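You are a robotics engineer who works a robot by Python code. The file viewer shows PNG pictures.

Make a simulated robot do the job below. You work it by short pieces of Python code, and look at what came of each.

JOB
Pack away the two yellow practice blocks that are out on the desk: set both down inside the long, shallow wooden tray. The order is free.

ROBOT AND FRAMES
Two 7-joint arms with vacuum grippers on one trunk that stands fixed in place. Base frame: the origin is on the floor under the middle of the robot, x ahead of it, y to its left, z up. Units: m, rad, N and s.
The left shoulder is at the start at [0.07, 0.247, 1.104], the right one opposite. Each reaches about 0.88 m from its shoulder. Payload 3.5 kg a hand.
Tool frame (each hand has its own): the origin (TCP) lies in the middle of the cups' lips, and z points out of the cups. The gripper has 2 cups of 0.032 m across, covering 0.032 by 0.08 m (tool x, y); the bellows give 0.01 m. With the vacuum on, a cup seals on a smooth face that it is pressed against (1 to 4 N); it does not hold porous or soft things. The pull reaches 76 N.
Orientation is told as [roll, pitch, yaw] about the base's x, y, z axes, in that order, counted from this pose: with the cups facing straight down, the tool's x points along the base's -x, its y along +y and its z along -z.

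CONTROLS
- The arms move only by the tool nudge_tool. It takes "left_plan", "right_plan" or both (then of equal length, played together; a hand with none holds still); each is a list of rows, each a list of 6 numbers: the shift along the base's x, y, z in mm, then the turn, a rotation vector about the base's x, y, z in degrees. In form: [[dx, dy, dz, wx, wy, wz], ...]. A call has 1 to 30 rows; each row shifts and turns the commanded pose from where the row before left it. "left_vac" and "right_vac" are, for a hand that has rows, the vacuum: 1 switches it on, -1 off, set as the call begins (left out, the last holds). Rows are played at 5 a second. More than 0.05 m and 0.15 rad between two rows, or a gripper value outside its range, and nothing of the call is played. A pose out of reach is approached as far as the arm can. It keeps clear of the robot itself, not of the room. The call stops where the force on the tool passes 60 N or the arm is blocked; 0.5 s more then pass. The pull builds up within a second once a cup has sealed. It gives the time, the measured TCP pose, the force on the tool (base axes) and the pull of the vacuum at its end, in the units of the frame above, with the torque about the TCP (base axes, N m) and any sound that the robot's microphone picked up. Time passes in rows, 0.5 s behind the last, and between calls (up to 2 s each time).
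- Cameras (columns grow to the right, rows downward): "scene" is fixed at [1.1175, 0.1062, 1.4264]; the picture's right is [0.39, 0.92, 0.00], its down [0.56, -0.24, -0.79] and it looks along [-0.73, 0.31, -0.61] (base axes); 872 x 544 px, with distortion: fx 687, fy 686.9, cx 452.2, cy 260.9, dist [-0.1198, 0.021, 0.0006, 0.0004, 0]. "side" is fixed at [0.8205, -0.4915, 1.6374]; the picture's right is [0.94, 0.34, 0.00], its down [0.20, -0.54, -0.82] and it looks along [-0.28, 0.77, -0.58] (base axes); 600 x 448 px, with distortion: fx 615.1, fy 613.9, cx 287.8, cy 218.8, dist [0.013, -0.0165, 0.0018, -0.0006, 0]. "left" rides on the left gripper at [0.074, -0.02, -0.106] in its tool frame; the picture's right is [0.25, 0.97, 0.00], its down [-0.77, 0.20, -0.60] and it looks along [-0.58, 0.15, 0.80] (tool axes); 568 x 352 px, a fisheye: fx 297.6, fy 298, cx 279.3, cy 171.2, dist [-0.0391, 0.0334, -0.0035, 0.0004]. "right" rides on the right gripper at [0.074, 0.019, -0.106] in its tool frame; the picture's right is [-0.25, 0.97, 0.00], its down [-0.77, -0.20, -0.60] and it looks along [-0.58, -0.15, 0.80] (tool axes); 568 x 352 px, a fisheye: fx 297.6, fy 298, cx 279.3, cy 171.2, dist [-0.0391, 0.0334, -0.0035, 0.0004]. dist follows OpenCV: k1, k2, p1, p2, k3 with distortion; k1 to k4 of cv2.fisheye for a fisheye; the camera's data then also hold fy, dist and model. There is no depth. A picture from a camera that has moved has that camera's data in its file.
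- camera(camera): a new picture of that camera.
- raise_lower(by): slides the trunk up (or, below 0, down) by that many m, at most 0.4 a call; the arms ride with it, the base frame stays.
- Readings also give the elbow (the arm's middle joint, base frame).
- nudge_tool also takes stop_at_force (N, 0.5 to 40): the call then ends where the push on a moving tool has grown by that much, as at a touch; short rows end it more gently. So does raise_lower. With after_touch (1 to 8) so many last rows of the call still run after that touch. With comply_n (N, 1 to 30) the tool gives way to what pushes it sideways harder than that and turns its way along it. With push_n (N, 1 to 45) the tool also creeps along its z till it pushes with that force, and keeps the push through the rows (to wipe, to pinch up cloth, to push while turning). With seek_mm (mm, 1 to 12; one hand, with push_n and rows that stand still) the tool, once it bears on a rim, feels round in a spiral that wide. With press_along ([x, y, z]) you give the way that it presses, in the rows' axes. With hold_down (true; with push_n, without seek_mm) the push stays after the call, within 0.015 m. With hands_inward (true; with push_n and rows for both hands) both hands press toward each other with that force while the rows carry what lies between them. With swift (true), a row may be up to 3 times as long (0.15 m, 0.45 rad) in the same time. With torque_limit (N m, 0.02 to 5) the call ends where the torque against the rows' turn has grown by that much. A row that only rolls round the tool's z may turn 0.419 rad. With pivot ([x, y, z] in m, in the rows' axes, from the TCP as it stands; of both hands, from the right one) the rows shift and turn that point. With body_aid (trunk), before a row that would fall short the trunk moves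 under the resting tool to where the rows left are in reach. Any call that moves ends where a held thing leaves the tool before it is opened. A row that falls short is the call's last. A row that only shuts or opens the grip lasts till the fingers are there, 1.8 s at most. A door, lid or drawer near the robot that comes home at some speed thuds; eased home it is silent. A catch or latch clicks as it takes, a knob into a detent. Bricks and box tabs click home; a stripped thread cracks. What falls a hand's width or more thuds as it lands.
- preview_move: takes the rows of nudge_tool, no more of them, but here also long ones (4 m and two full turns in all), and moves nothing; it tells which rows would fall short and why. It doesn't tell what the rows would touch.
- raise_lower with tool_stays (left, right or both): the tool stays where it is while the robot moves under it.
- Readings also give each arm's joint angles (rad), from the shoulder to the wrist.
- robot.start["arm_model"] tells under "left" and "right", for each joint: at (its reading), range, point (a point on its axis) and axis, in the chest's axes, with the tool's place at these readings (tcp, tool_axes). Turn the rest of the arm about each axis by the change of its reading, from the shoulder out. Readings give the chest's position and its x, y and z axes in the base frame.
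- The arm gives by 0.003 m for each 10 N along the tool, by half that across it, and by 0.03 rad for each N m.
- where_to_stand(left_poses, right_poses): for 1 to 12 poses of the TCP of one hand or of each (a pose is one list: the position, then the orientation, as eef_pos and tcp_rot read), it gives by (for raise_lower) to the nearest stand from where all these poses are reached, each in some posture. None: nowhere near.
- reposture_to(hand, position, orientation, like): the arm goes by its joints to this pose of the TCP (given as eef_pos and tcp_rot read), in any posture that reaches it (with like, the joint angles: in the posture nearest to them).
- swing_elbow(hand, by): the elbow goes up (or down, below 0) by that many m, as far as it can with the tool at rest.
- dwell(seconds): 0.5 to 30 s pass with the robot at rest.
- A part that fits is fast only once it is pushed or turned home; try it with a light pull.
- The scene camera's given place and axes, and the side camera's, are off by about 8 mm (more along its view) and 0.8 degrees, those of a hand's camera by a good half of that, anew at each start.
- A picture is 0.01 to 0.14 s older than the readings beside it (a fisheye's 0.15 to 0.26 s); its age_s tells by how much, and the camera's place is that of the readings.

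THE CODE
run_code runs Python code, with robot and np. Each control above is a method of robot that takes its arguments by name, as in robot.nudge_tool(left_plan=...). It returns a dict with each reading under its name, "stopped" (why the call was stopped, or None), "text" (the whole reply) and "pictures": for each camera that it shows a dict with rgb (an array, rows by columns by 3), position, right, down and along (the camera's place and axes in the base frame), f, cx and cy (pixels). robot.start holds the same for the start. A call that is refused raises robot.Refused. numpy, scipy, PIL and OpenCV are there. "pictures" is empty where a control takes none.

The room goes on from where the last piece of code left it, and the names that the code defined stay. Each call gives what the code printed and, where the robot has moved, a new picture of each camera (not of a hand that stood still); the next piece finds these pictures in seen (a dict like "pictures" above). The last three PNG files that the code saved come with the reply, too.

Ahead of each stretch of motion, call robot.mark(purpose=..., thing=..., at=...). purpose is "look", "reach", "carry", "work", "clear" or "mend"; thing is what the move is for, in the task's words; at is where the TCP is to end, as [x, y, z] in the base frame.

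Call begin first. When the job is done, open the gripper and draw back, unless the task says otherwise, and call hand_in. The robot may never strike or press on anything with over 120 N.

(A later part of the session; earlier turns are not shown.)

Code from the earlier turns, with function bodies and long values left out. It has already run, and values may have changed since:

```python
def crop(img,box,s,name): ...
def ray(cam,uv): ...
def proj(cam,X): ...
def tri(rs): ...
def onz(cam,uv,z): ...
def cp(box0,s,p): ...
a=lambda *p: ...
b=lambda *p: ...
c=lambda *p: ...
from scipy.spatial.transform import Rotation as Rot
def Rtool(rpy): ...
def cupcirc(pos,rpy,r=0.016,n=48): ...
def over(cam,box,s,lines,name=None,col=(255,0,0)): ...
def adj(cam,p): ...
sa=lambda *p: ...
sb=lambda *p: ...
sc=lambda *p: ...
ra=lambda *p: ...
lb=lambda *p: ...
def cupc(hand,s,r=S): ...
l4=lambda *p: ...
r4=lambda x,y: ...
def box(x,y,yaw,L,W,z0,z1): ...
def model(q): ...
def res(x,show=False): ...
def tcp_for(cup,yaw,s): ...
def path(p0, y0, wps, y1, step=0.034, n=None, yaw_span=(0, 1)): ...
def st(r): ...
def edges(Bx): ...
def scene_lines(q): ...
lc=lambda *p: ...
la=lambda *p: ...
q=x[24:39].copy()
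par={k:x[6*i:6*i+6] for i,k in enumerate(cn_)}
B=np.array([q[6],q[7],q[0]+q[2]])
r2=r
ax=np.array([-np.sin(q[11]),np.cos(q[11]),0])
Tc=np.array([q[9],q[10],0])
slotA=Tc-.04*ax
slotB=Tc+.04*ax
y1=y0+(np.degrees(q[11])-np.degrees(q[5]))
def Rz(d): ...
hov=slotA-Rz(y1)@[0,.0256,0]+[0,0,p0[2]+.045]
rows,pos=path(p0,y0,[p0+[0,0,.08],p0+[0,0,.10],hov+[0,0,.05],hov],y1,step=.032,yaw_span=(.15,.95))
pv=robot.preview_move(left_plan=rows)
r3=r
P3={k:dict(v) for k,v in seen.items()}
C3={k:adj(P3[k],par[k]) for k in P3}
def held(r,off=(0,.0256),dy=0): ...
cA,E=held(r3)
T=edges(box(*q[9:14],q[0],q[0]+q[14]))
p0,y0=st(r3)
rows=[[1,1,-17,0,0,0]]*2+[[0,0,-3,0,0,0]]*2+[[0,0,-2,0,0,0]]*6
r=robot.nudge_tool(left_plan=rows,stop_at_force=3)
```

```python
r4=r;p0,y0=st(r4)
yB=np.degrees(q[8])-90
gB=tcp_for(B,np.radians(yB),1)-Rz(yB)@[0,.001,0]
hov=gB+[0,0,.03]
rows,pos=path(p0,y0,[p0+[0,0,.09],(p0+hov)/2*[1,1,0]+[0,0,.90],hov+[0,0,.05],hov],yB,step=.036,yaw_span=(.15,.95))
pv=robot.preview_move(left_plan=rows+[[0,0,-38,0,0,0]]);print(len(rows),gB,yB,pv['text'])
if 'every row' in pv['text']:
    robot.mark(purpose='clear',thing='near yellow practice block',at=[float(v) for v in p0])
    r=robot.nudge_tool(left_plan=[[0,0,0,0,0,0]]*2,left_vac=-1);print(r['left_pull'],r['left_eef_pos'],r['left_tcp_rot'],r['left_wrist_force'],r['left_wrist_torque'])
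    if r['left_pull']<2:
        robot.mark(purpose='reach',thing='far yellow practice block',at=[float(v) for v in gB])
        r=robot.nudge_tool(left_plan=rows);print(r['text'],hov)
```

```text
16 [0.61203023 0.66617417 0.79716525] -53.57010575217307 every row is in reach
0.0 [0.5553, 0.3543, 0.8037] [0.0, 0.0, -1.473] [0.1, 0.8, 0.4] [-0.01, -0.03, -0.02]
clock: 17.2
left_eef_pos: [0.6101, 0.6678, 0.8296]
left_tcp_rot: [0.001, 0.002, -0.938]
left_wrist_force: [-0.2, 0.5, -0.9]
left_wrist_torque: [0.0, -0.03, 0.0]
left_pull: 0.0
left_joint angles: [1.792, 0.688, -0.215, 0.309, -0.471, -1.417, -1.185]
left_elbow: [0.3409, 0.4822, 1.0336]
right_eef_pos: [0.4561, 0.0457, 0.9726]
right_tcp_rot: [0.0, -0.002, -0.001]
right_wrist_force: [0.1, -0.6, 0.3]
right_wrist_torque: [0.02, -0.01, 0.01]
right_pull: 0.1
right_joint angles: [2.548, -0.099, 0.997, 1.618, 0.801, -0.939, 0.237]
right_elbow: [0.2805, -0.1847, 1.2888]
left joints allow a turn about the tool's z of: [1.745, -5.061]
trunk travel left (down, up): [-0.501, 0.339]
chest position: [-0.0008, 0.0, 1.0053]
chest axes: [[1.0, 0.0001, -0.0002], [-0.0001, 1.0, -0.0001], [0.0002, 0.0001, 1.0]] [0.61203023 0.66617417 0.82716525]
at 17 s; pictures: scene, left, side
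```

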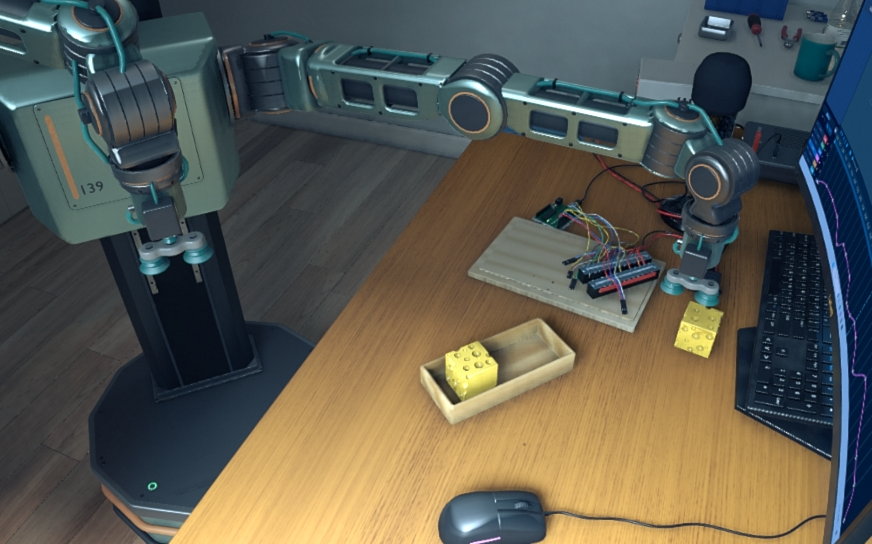

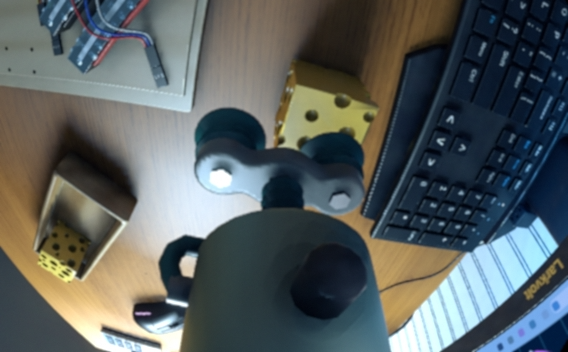

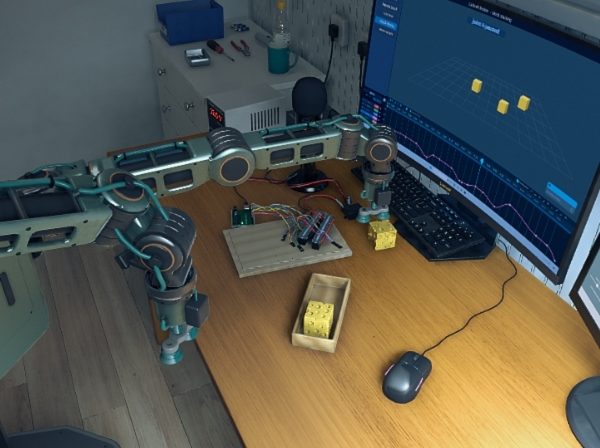

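```python
r5=r;P5={k:dict(v) for k,v in seen.items()}
C5={k:adj(P5[k],par[k]) for k in P5}
cc=cupcirc(r['left_eef_pos'],r['left_tcp_rot'])
down=[c_*[1,1,0]+[0,0,B[2]] for c_ in cc[1:]]
over(C5['left'],(170,30,420,230),5,scene_lines(q)+cc+down,'a.png')
over(C5['scene'],(640,260,750,370),8,scene_lines(q)+cc+down,'b.png')
over(C5['side'],(345,190,415,260),12,scene_lines(q)+cc+down,'c.png')
print(cupc('left',1,r5),B)
```

```text
[0.62945306 0.6819936  0.829624  ] [0.63214483 0.68102014 0.79716525]
at 17 s; pictures: a.png, b.png, c.png
```

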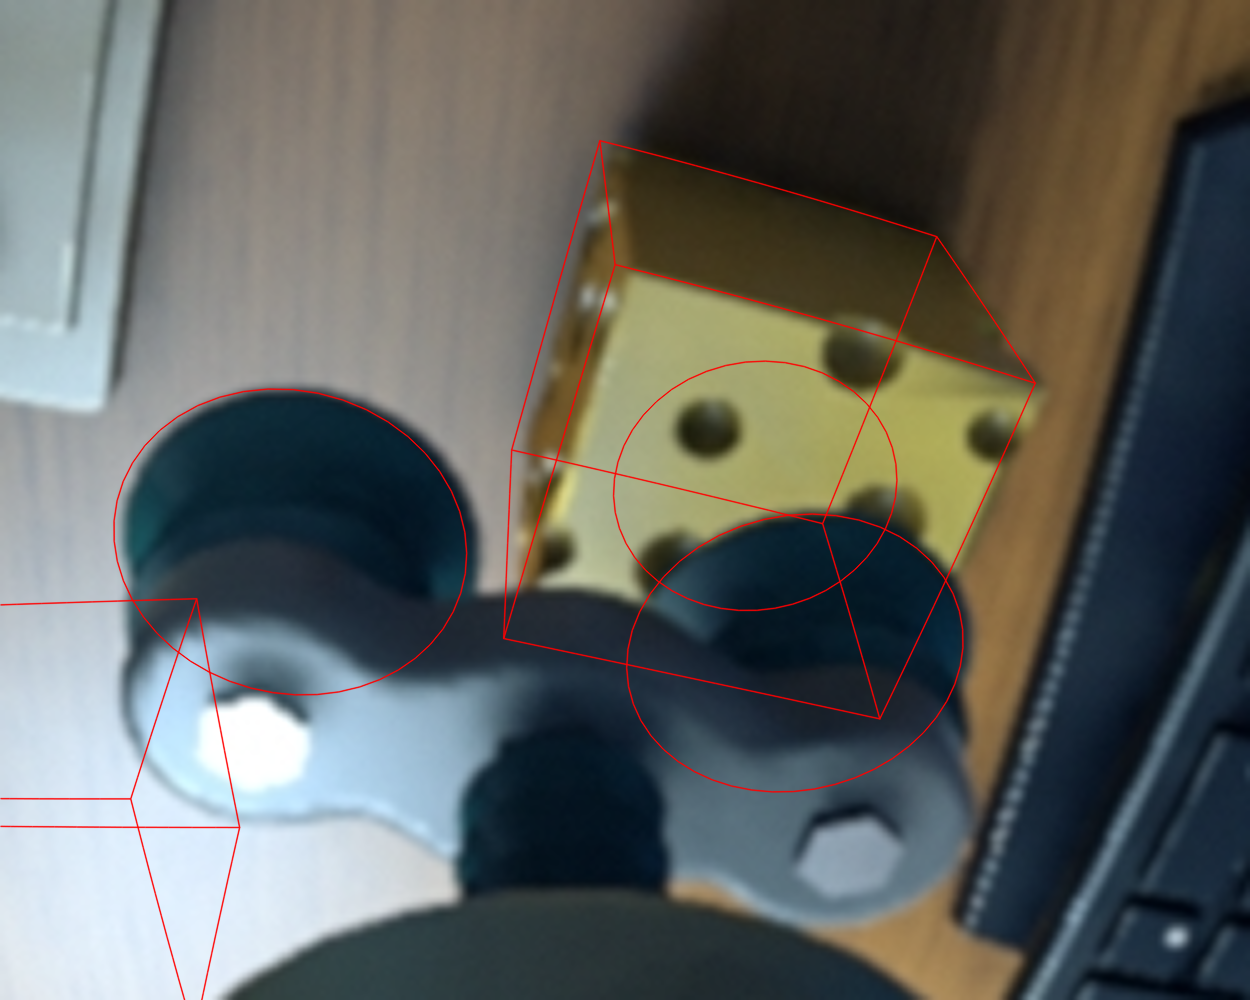

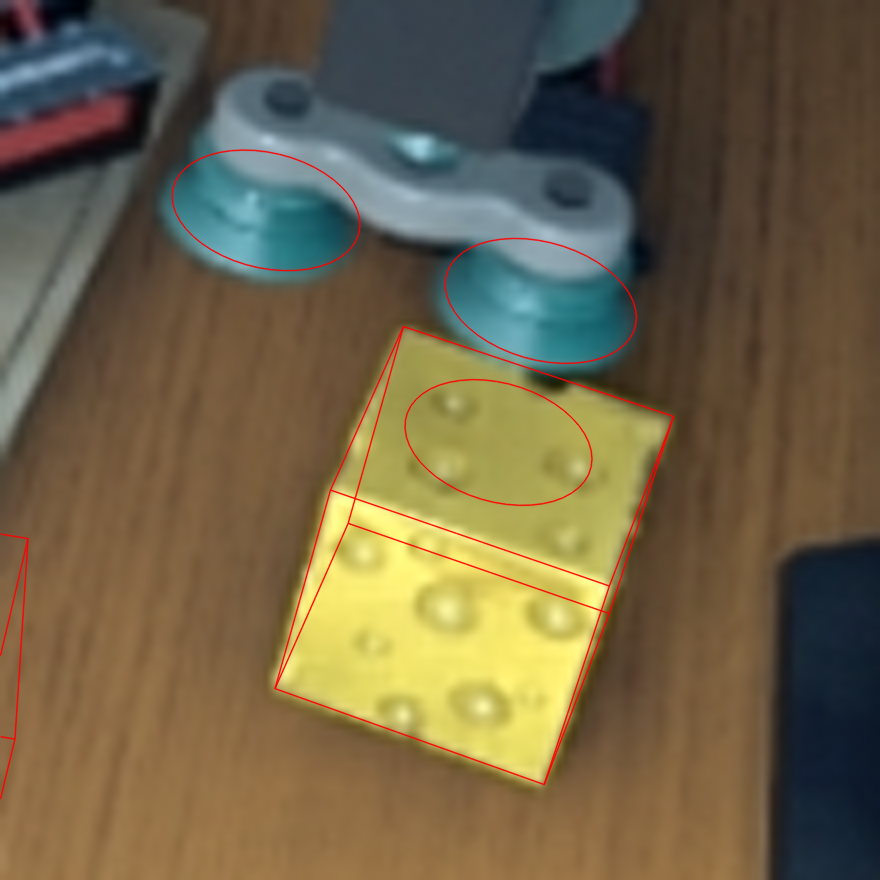

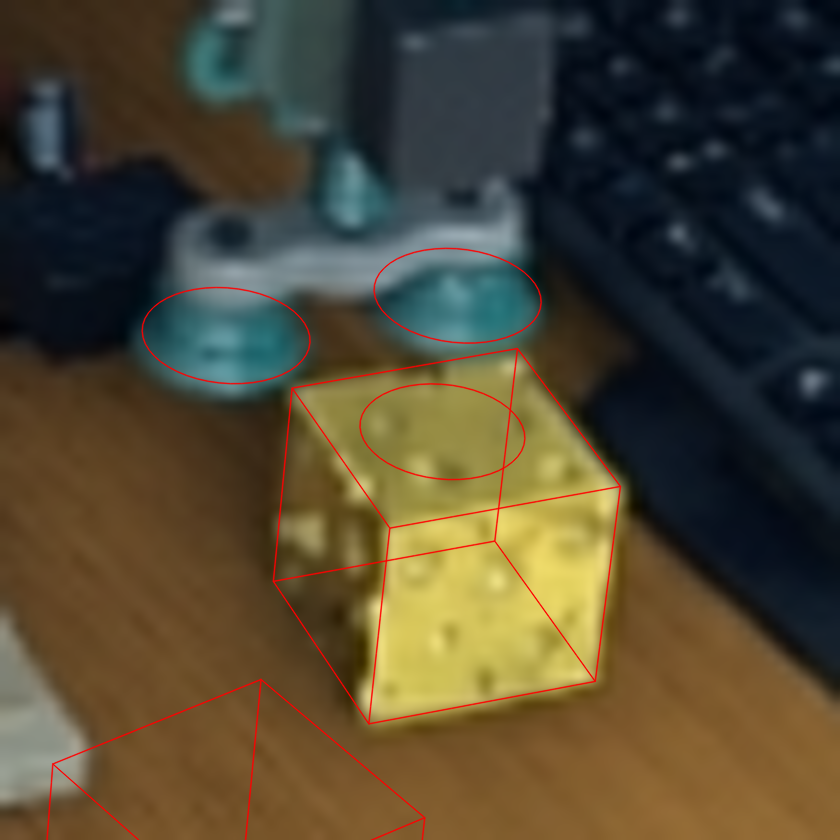

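```python
p0,y0=st(r5)
robot.mark(purpose='reach',thing='far yellow practice block',at=[float(p0[0]+.002),float(p0[1]-.001),.798])
rows=[[1,-.5,-12,0,0,0]]*2+[[0,0,-3,0,0,0]]*2+[[0,0,-2,0,0,0]]*5
r=robot.nudge_tool(left_plan=rows,left_vac=1,stop_at_force=3);print(r['text'])
```

```text
clock: 19.6
left_eef_pos: [0.6195, 0.6704, 0.7987]
left_tcp_rot: [0.055, 0.0, -0.94]
left_wrist_force: [-0.9, -0.3, 0.2]
left_wrist_torque: [0.51, -0.73, -0.04]
left_pull: 37.9
left_joint angles: [1.751, 0.684, -0.246, 0.33, -0.511, -1.292, -1.148]
left_elbow: [0.3439, 0.4775, 1.0237]
right_eef_pos: [0.4558, 0.0454, 0.9727]
right_tcp_rot: [0.0, -0.002, -0.001]
right_wrist_force: [-0.8, 0.0, 1.3]
right_wrist_torque: [-0.01, -0.01, -0.02]
right_pull: 0.1
right_joint angles: [2.548, -0.099, 0.997, 1.618, 0.801, -0.939, 0.237]
right_elbow: [0.2819, -0.1859, 1.2879]
left joints allow a turn about the tool's z of: [1.745, -5.061]
trunk travel left (down, up): [-0.501, 0.339]
chest position: [-0.0009, -0.0002, 1.0053]
chest axes: [[1.0, 0.0, 0.0001], [0.0, 1.0, 0.0001], [-0.0001, -0.0001, 1.0]]
stopped in row 7 (left hand): the force on the tool changed by as much as was asked; the commanded pose now lies on the row's line, as far along as the tool got
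at 20 s; pictures: scene, left, side
```

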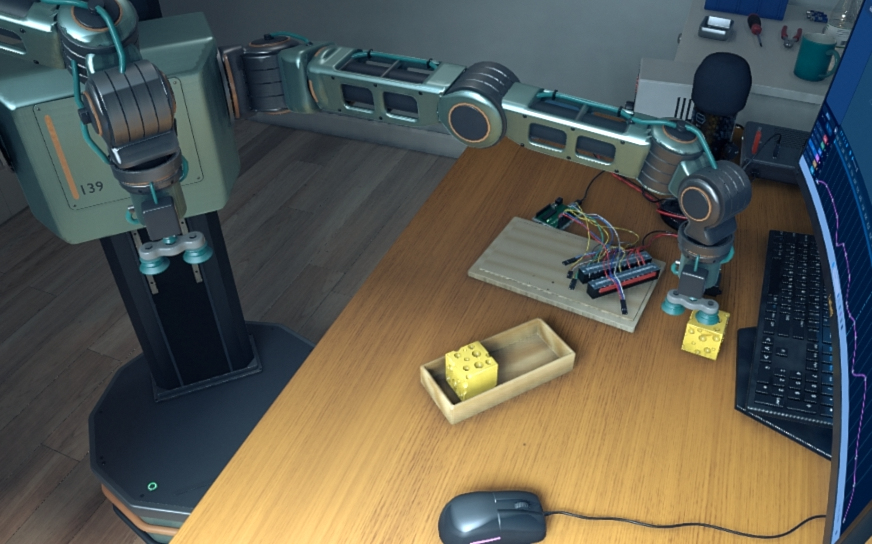

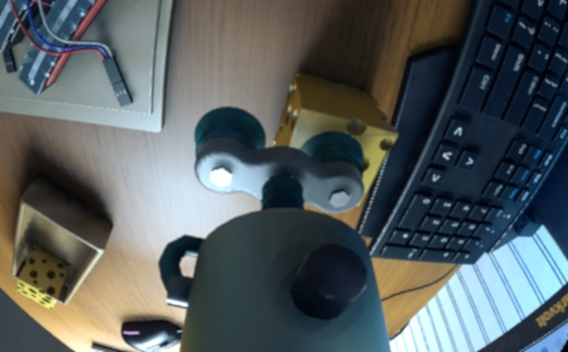

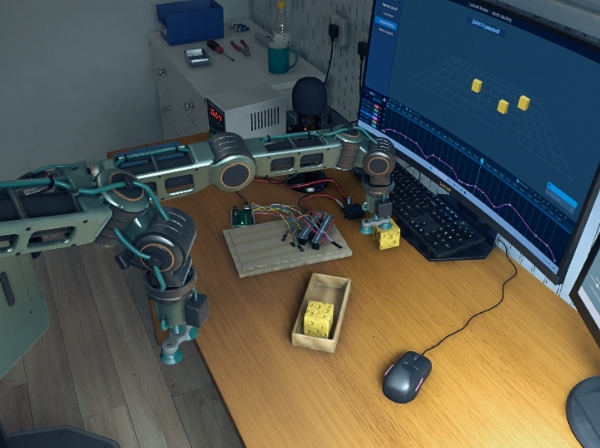

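```python
r6=r;p0=np.array([.6135,.6668,.7995]);y0=st(r5)[1];y1=y0+(np.degrees(q[11])-np.degrees(q[8]))
hov=slotB-Rz(y1)@[0,.0255,0]+[0,0,.845]
rows,pos=path(p0,y0,[p0+[0,0,.075],p0+[-.01,-.02,.09],hov+[0,0,.05],hov],y1,step=.032,yaw_span=(.15,.95))
pv=robot.preview_move(left_plan=rows);print(len(rows),pv['text'])
if 'every row' in pv['text']:
    robot.mark(purpose='carry',thing='far yellow practice block',at=[float(hov[0]),float(hov[1]),.804])
    r=robot.nudge_tool(left_plan=rows);print(r['text'],hov)
    r7=r;C7={k:adj(v,par[k]) for k,v in r['pictures'].items()}
    cB,E=held(r7,(0,.0255));print(cB,slotB)
    if 'scene' not in C7: C7['scene']=adj(robot.camera(camera='scene')['pictures']['scene'],par['scene'])
    if 'side' not in C7: C7['side']=adj(robot.camera(camera='side')['pictures']['side'],par['side'])
    over(C7['scene'],(405,280,590,435),6,E+T,'a.png')
    over(C7['side'],(275,240,375,365),8,E+T,'b.png')
```

```text
15 every row is in reach
clock: 23.1
left_eef_pos: [0.5492, 0.4348, 0.8446]
left_tcp_rot: [0.027, 0.002, -1.469]
left_wrist_force: [0.1, -0.4, 1.0]
left_wrist_torque: [0.08, -0.86, -0.01]
left_pull: 37.7
left_joint angles: [2.073, -0.152, -1.105, 1.548, -1.187, -0.48, -1.279]
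left_elbow: [0.3915, 0.22, 1.1678]
right_eef_pos: [0.4558, 0.0455, 0.9727]
right_tcp_rot: [0.0, -0.002, -0.001]
right_wrist_force: [-0.4, -0.1, -0.1]
right_wrist_torque: [0.02, -0.02, -0.03]
right_pull: 0.1
right_joint angles: [2.543, -0.099, 0.997, 1.623, 0.799, -0.929, 0.241]
right_elbow: [0.2829, -0.1863, 1.2906]
left joints allow a turn about the tool's z of: [1.745, -5.411]
trunk travel left (down, up): [-0.501, 0.339]
chest position: [-0.0004, -0.0007, 1.0099]
chest axes: [[1.0, 0.0, 0.0001], [0.0, 1.0, 0.0001], [-0.0001, -0.0001, 1.0]] [0.54513983 0.43267092 0.845     ]
[0.57456799 0.43739133 0.8446    ] [0.57050952 0.43524565 0.        ]
at 23 s; pictures: scene, left, side, a.png, b.png
```

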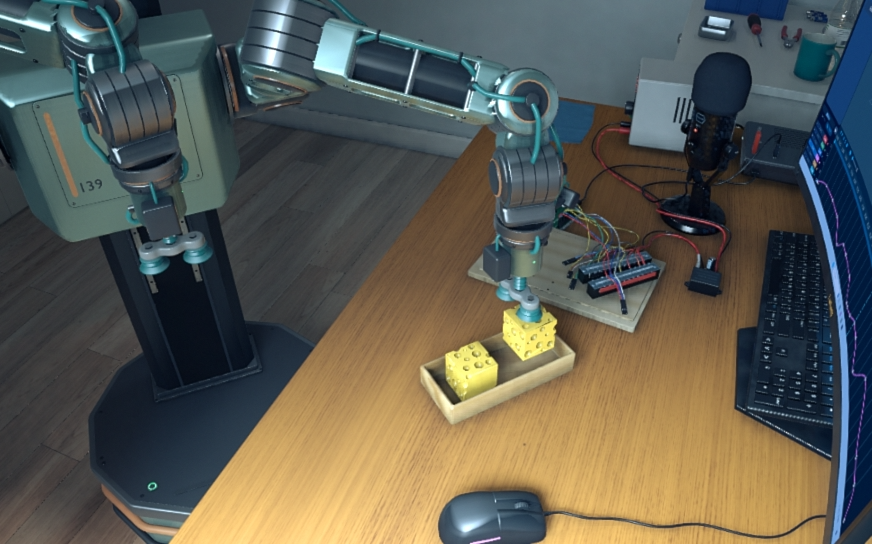

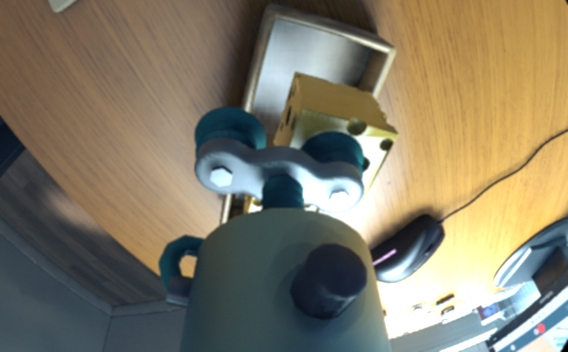

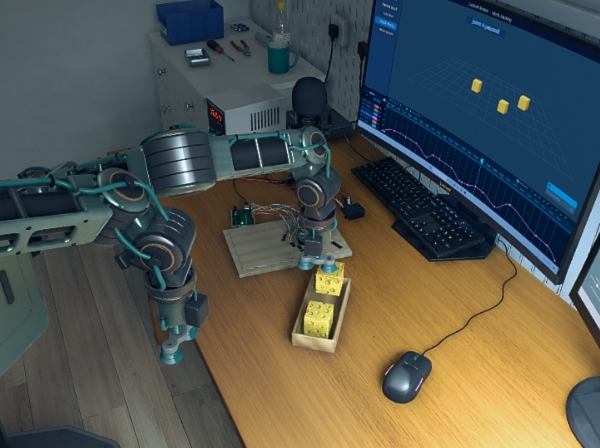

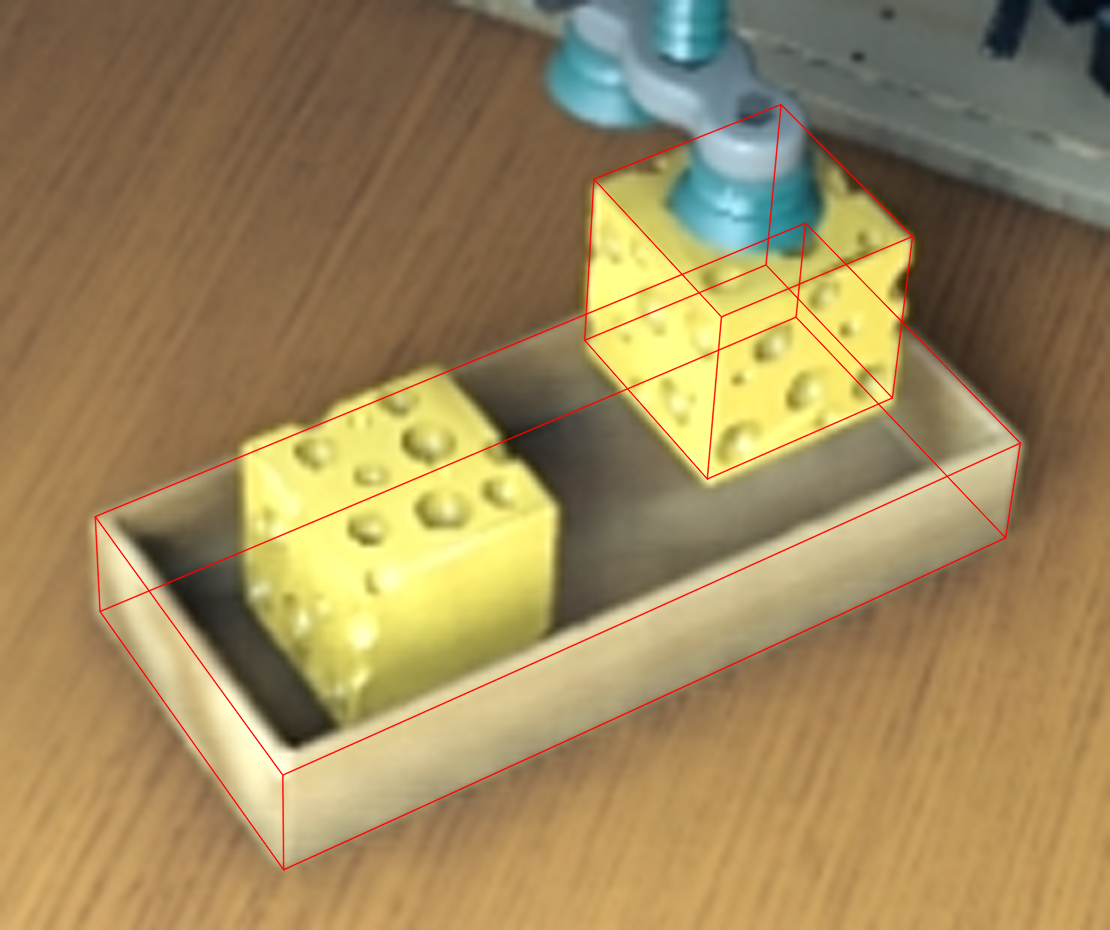

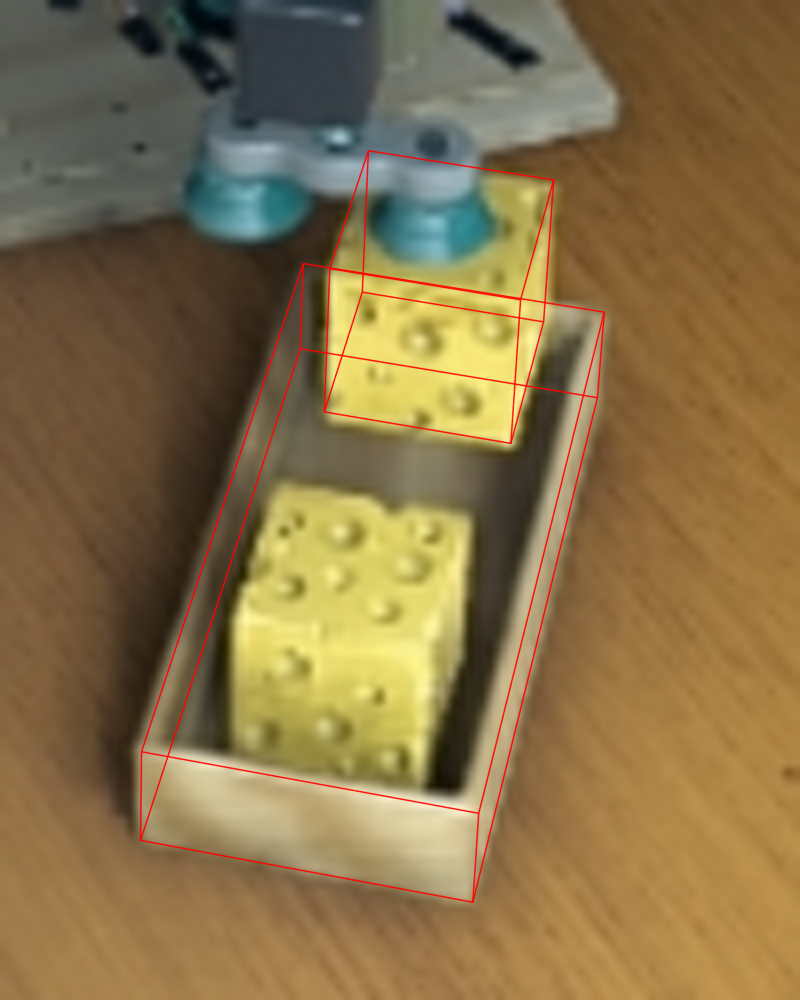

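```python
p0,y0=st(r7)
robot.mark(purpose='carry',thing='far yellow practice block',at=[float(p0[0]-.003),float(p0[1]-.002),0.804])
rows=[[-1.5,-1,-16,0,0,0]]*2+[[0,0,-3,0,0,0]]*2+[[0,0,-2,0,0,0]]*6
r=robot.nudge_tool(left_plan=rows,stop_at_force=3);print(r['text'])
```

```text
clock: 25.7
left_eef_pos: [0.5458, 0.4316, 0.806]
left_tcp_rot: [0.027, 0.002, -1.469]
left_wrist_force: [-0.3, 0.2, -0.8]
left_wrist_torque: [0.08, -0.9, -0.02]
left_pull: 37.5
left_joint angles: [2.009, -0.159, -1.08, 1.58, -1.138, -0.405, -1.309]
left_elbow: [0.3985, 0.215, 1.146]
right_eef_pos: [0.4559, 0.0455, 0.9726]
right_tcp_rot: [0.0, -0.002, -0.001]
right_wrist_force: [-0.3, -0.1, -0.1]
right_wrist_torque: [0.02, -0.01, 0.02]
right_pull: 0.1
right_joint angles: [2.543, -0.099, 0.997, 1.623, 0.799, -0.929, 0.241]
right_elbow: [0.2829, -0.1863, 1.2906]
left joints allow a turn about the tool's z of: [1.745, -5.236]
trunk travel left (down, up): [-0.505, 0.335]
chest position: [-0.0003, -0.0007, 1.0099]
chest axes: [[1.0, 0.0, 0.0], [0.0, 1.0, 0.0001], [0.0, -0.0001, 1.0]]
stopped in row 6 (left hand): the force on the tool changed by as much as was asked; the commanded pose now lies on the row's line, as far along as the tool got
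at 26 s; pictures: scene, left, side
```

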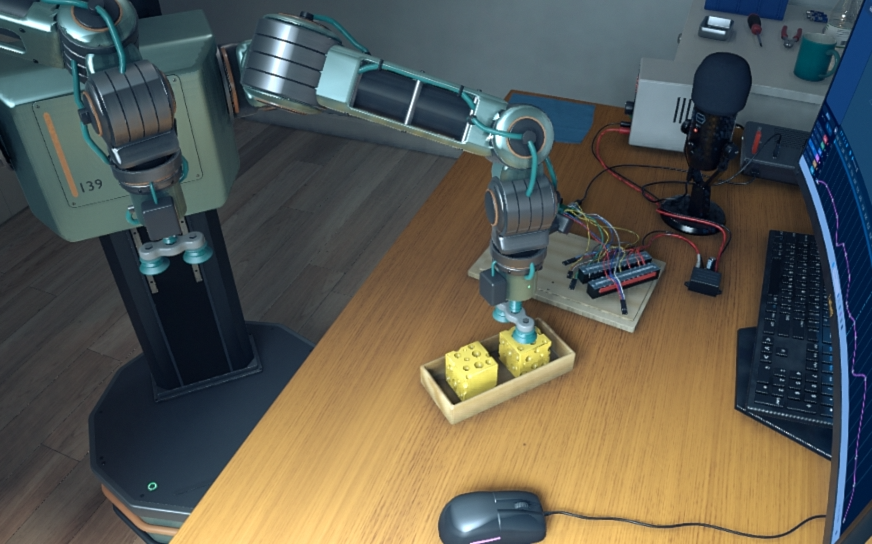

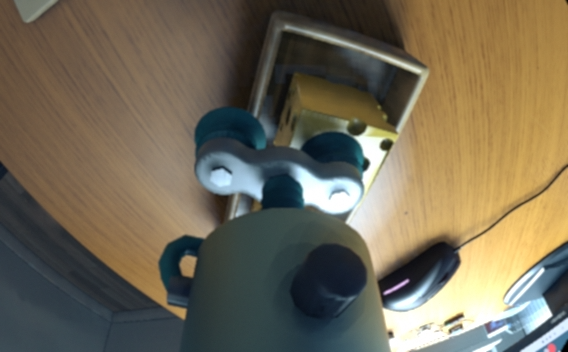

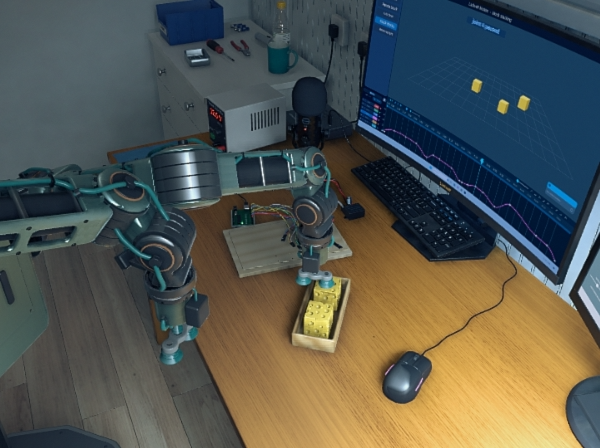

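```python
p0,y0=st(r);end=p0+[-.06,0,.15]
rows,pos=path(p0,y0,[p0+[0,0,.10],end],y0,step=.036)
pv=robot.preview_move(left_plan=rows);print(len(rows),pv['text'])
robot.mark(purpose='clear',thing='far yellow practice block',at=[float(v) for v in end])
r=robot.nudge_tool(left_plan=[[0,0,0,0,0,0]]*2,left_vac=-1);print(r['left_pull'],r['left_wrist_force'])
if r['left_pull']<2 and 'every row' in pv['text']:
    r=robot.nudge_tool(left_plan=rows);print(r['text'])
    Cf={k:adj(robot.camera(camera=k)['pictures'][k],par[k]) for k in('scene','side')}
    E=[]
    for s_ in(slotA,slotB): E+=edges(box(s_[0],s_[1],q[11],q[1],q[1],q[0]+.005,q[0]+.005+q[2]))
    over(Cf['scene'],(405,300,590,435),6,E+T,'a.png')
    crop(Cf['side']['rgb'],(275,255,375,365),8,'b.png')
```

```text
7 every row is in reach
0.1 [-0.5, 0.5, -0.2]
clock: 28.7
left_eef_pos: [0.4839, 0.4336, 0.9562]
left_tcp_rot: [0.028, 0.005, -1.47]
left_wrist_force: [0.2, -0.1, 0.3]
left_wrist_torque: [-0.02, 0.01, -0.01]
left_pull: 0.1
left_joint angles: [2.374, -0.204, -1.138, 1.747, -1.175, -0.702, -1.421]
left_elbow: [0.3262, 0.2035, 1.2562]
right_eef_pos: [0.4561, 0.0458, 0.9726]
right_tcp_rot: [0.0, -0.002, -0.001]
right_wrist_force: [-0.7, 1.0, -0.5]
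right_wrist_torque: [-0.01, -0.02, -0.02]
right_pull: 0.0
right_joint angles: [2.543, -0.099, 0.997, 1.623, 0.799, -0.93, 0.241]
right_elbow: [0.2829, -0.1863, 1.2906]
left joints allow a turn about the tool's z of: [1.571, -4.887]
trunk travel left (down, up): [-0.505, 0.335]
chest position: [-0.0001, -0.0003, 1.0096]
chest axes: [[1.0, 0.0, -0.0002], [0.0, 1.0, -0.0003], [0.0002, 0.0003, 1.0]]
at 29 s; pictures: scene, left, side, a.png, b.png
```

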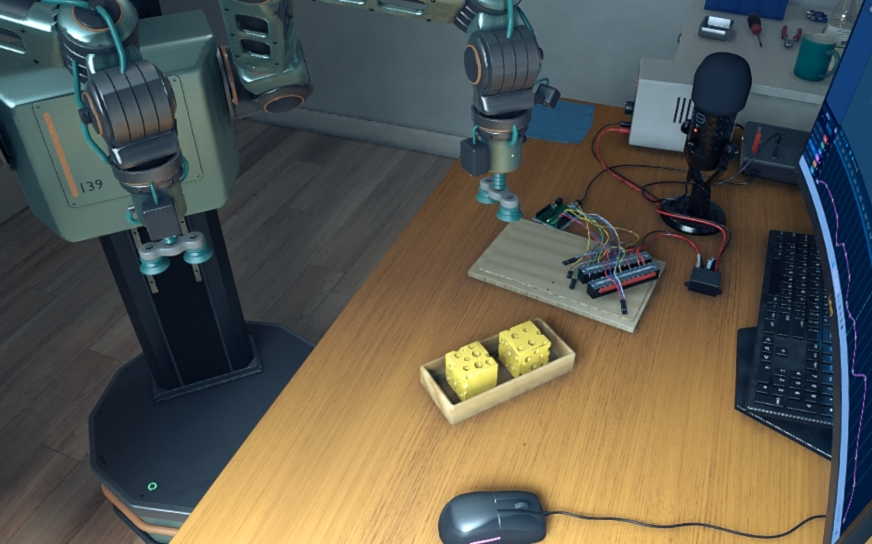

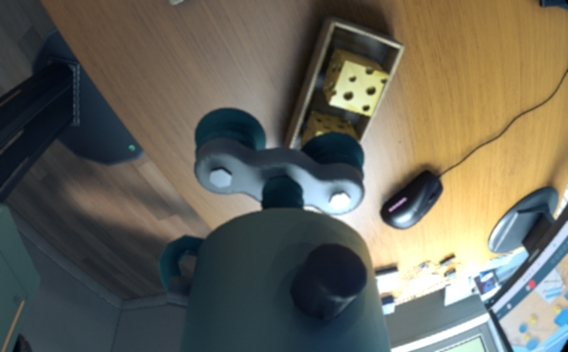

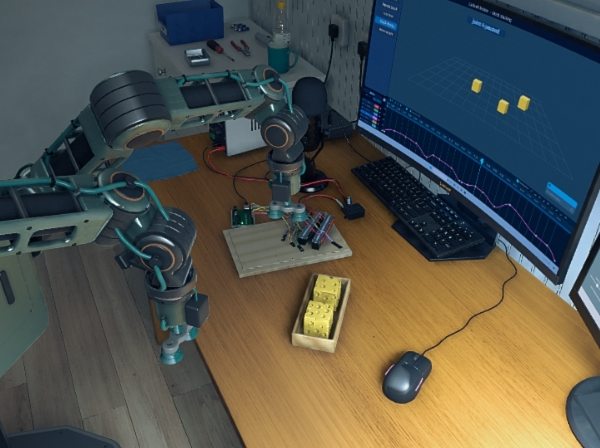

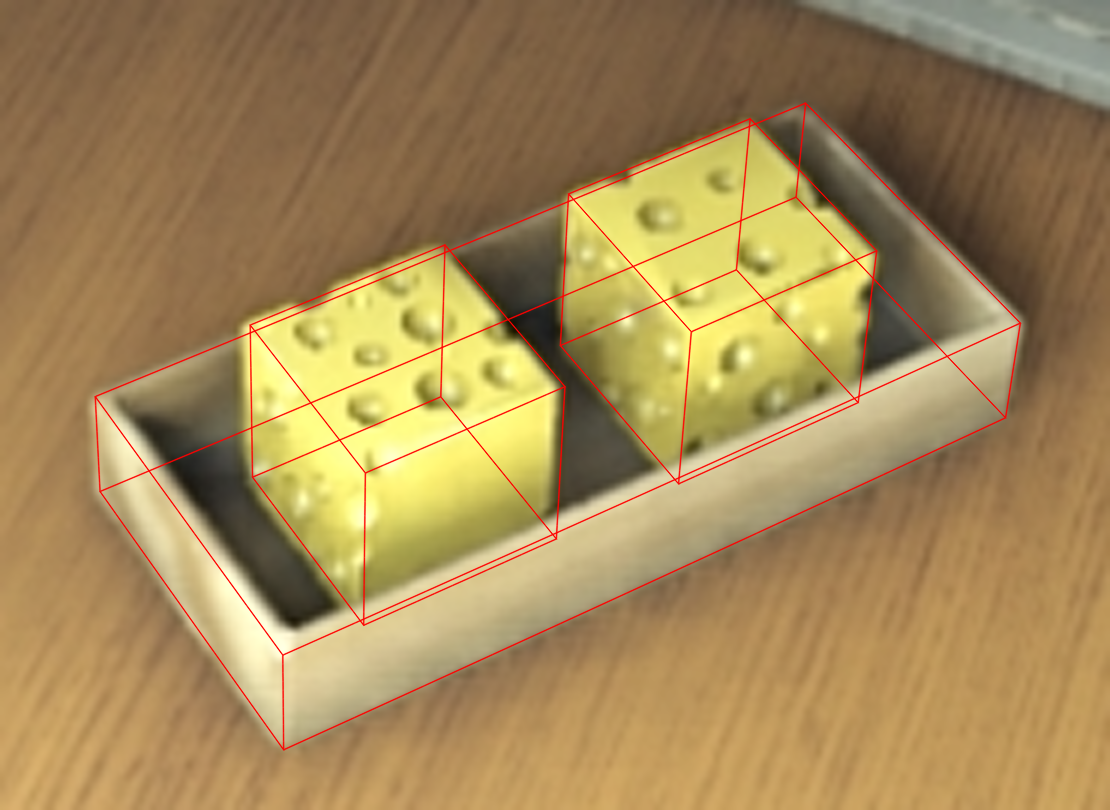

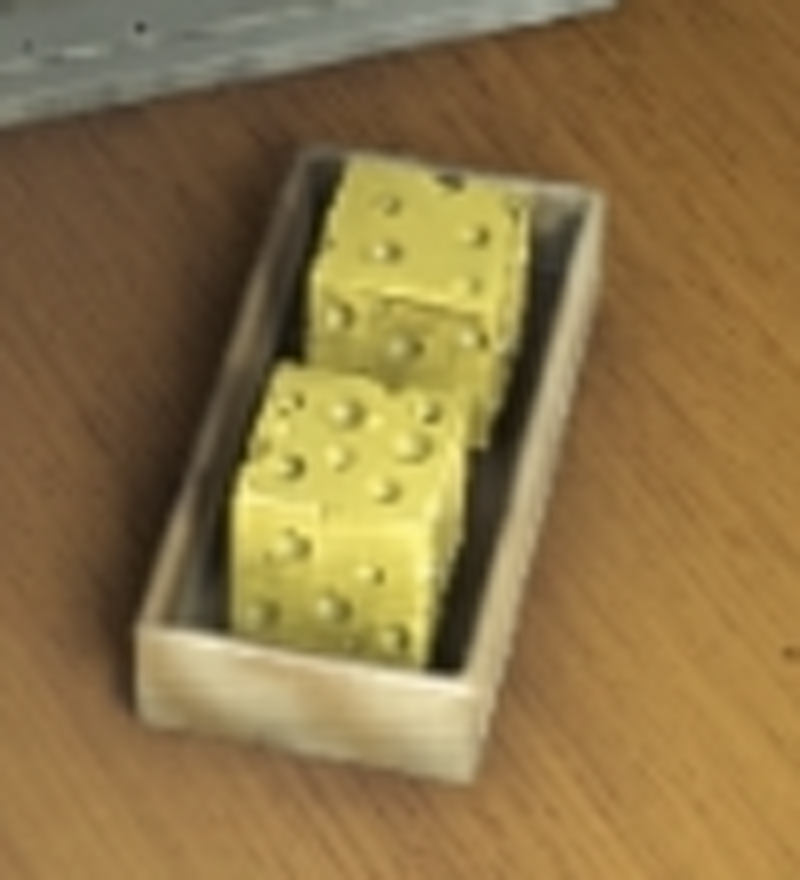

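Request:
hand_in()

```text
Handed in.
```

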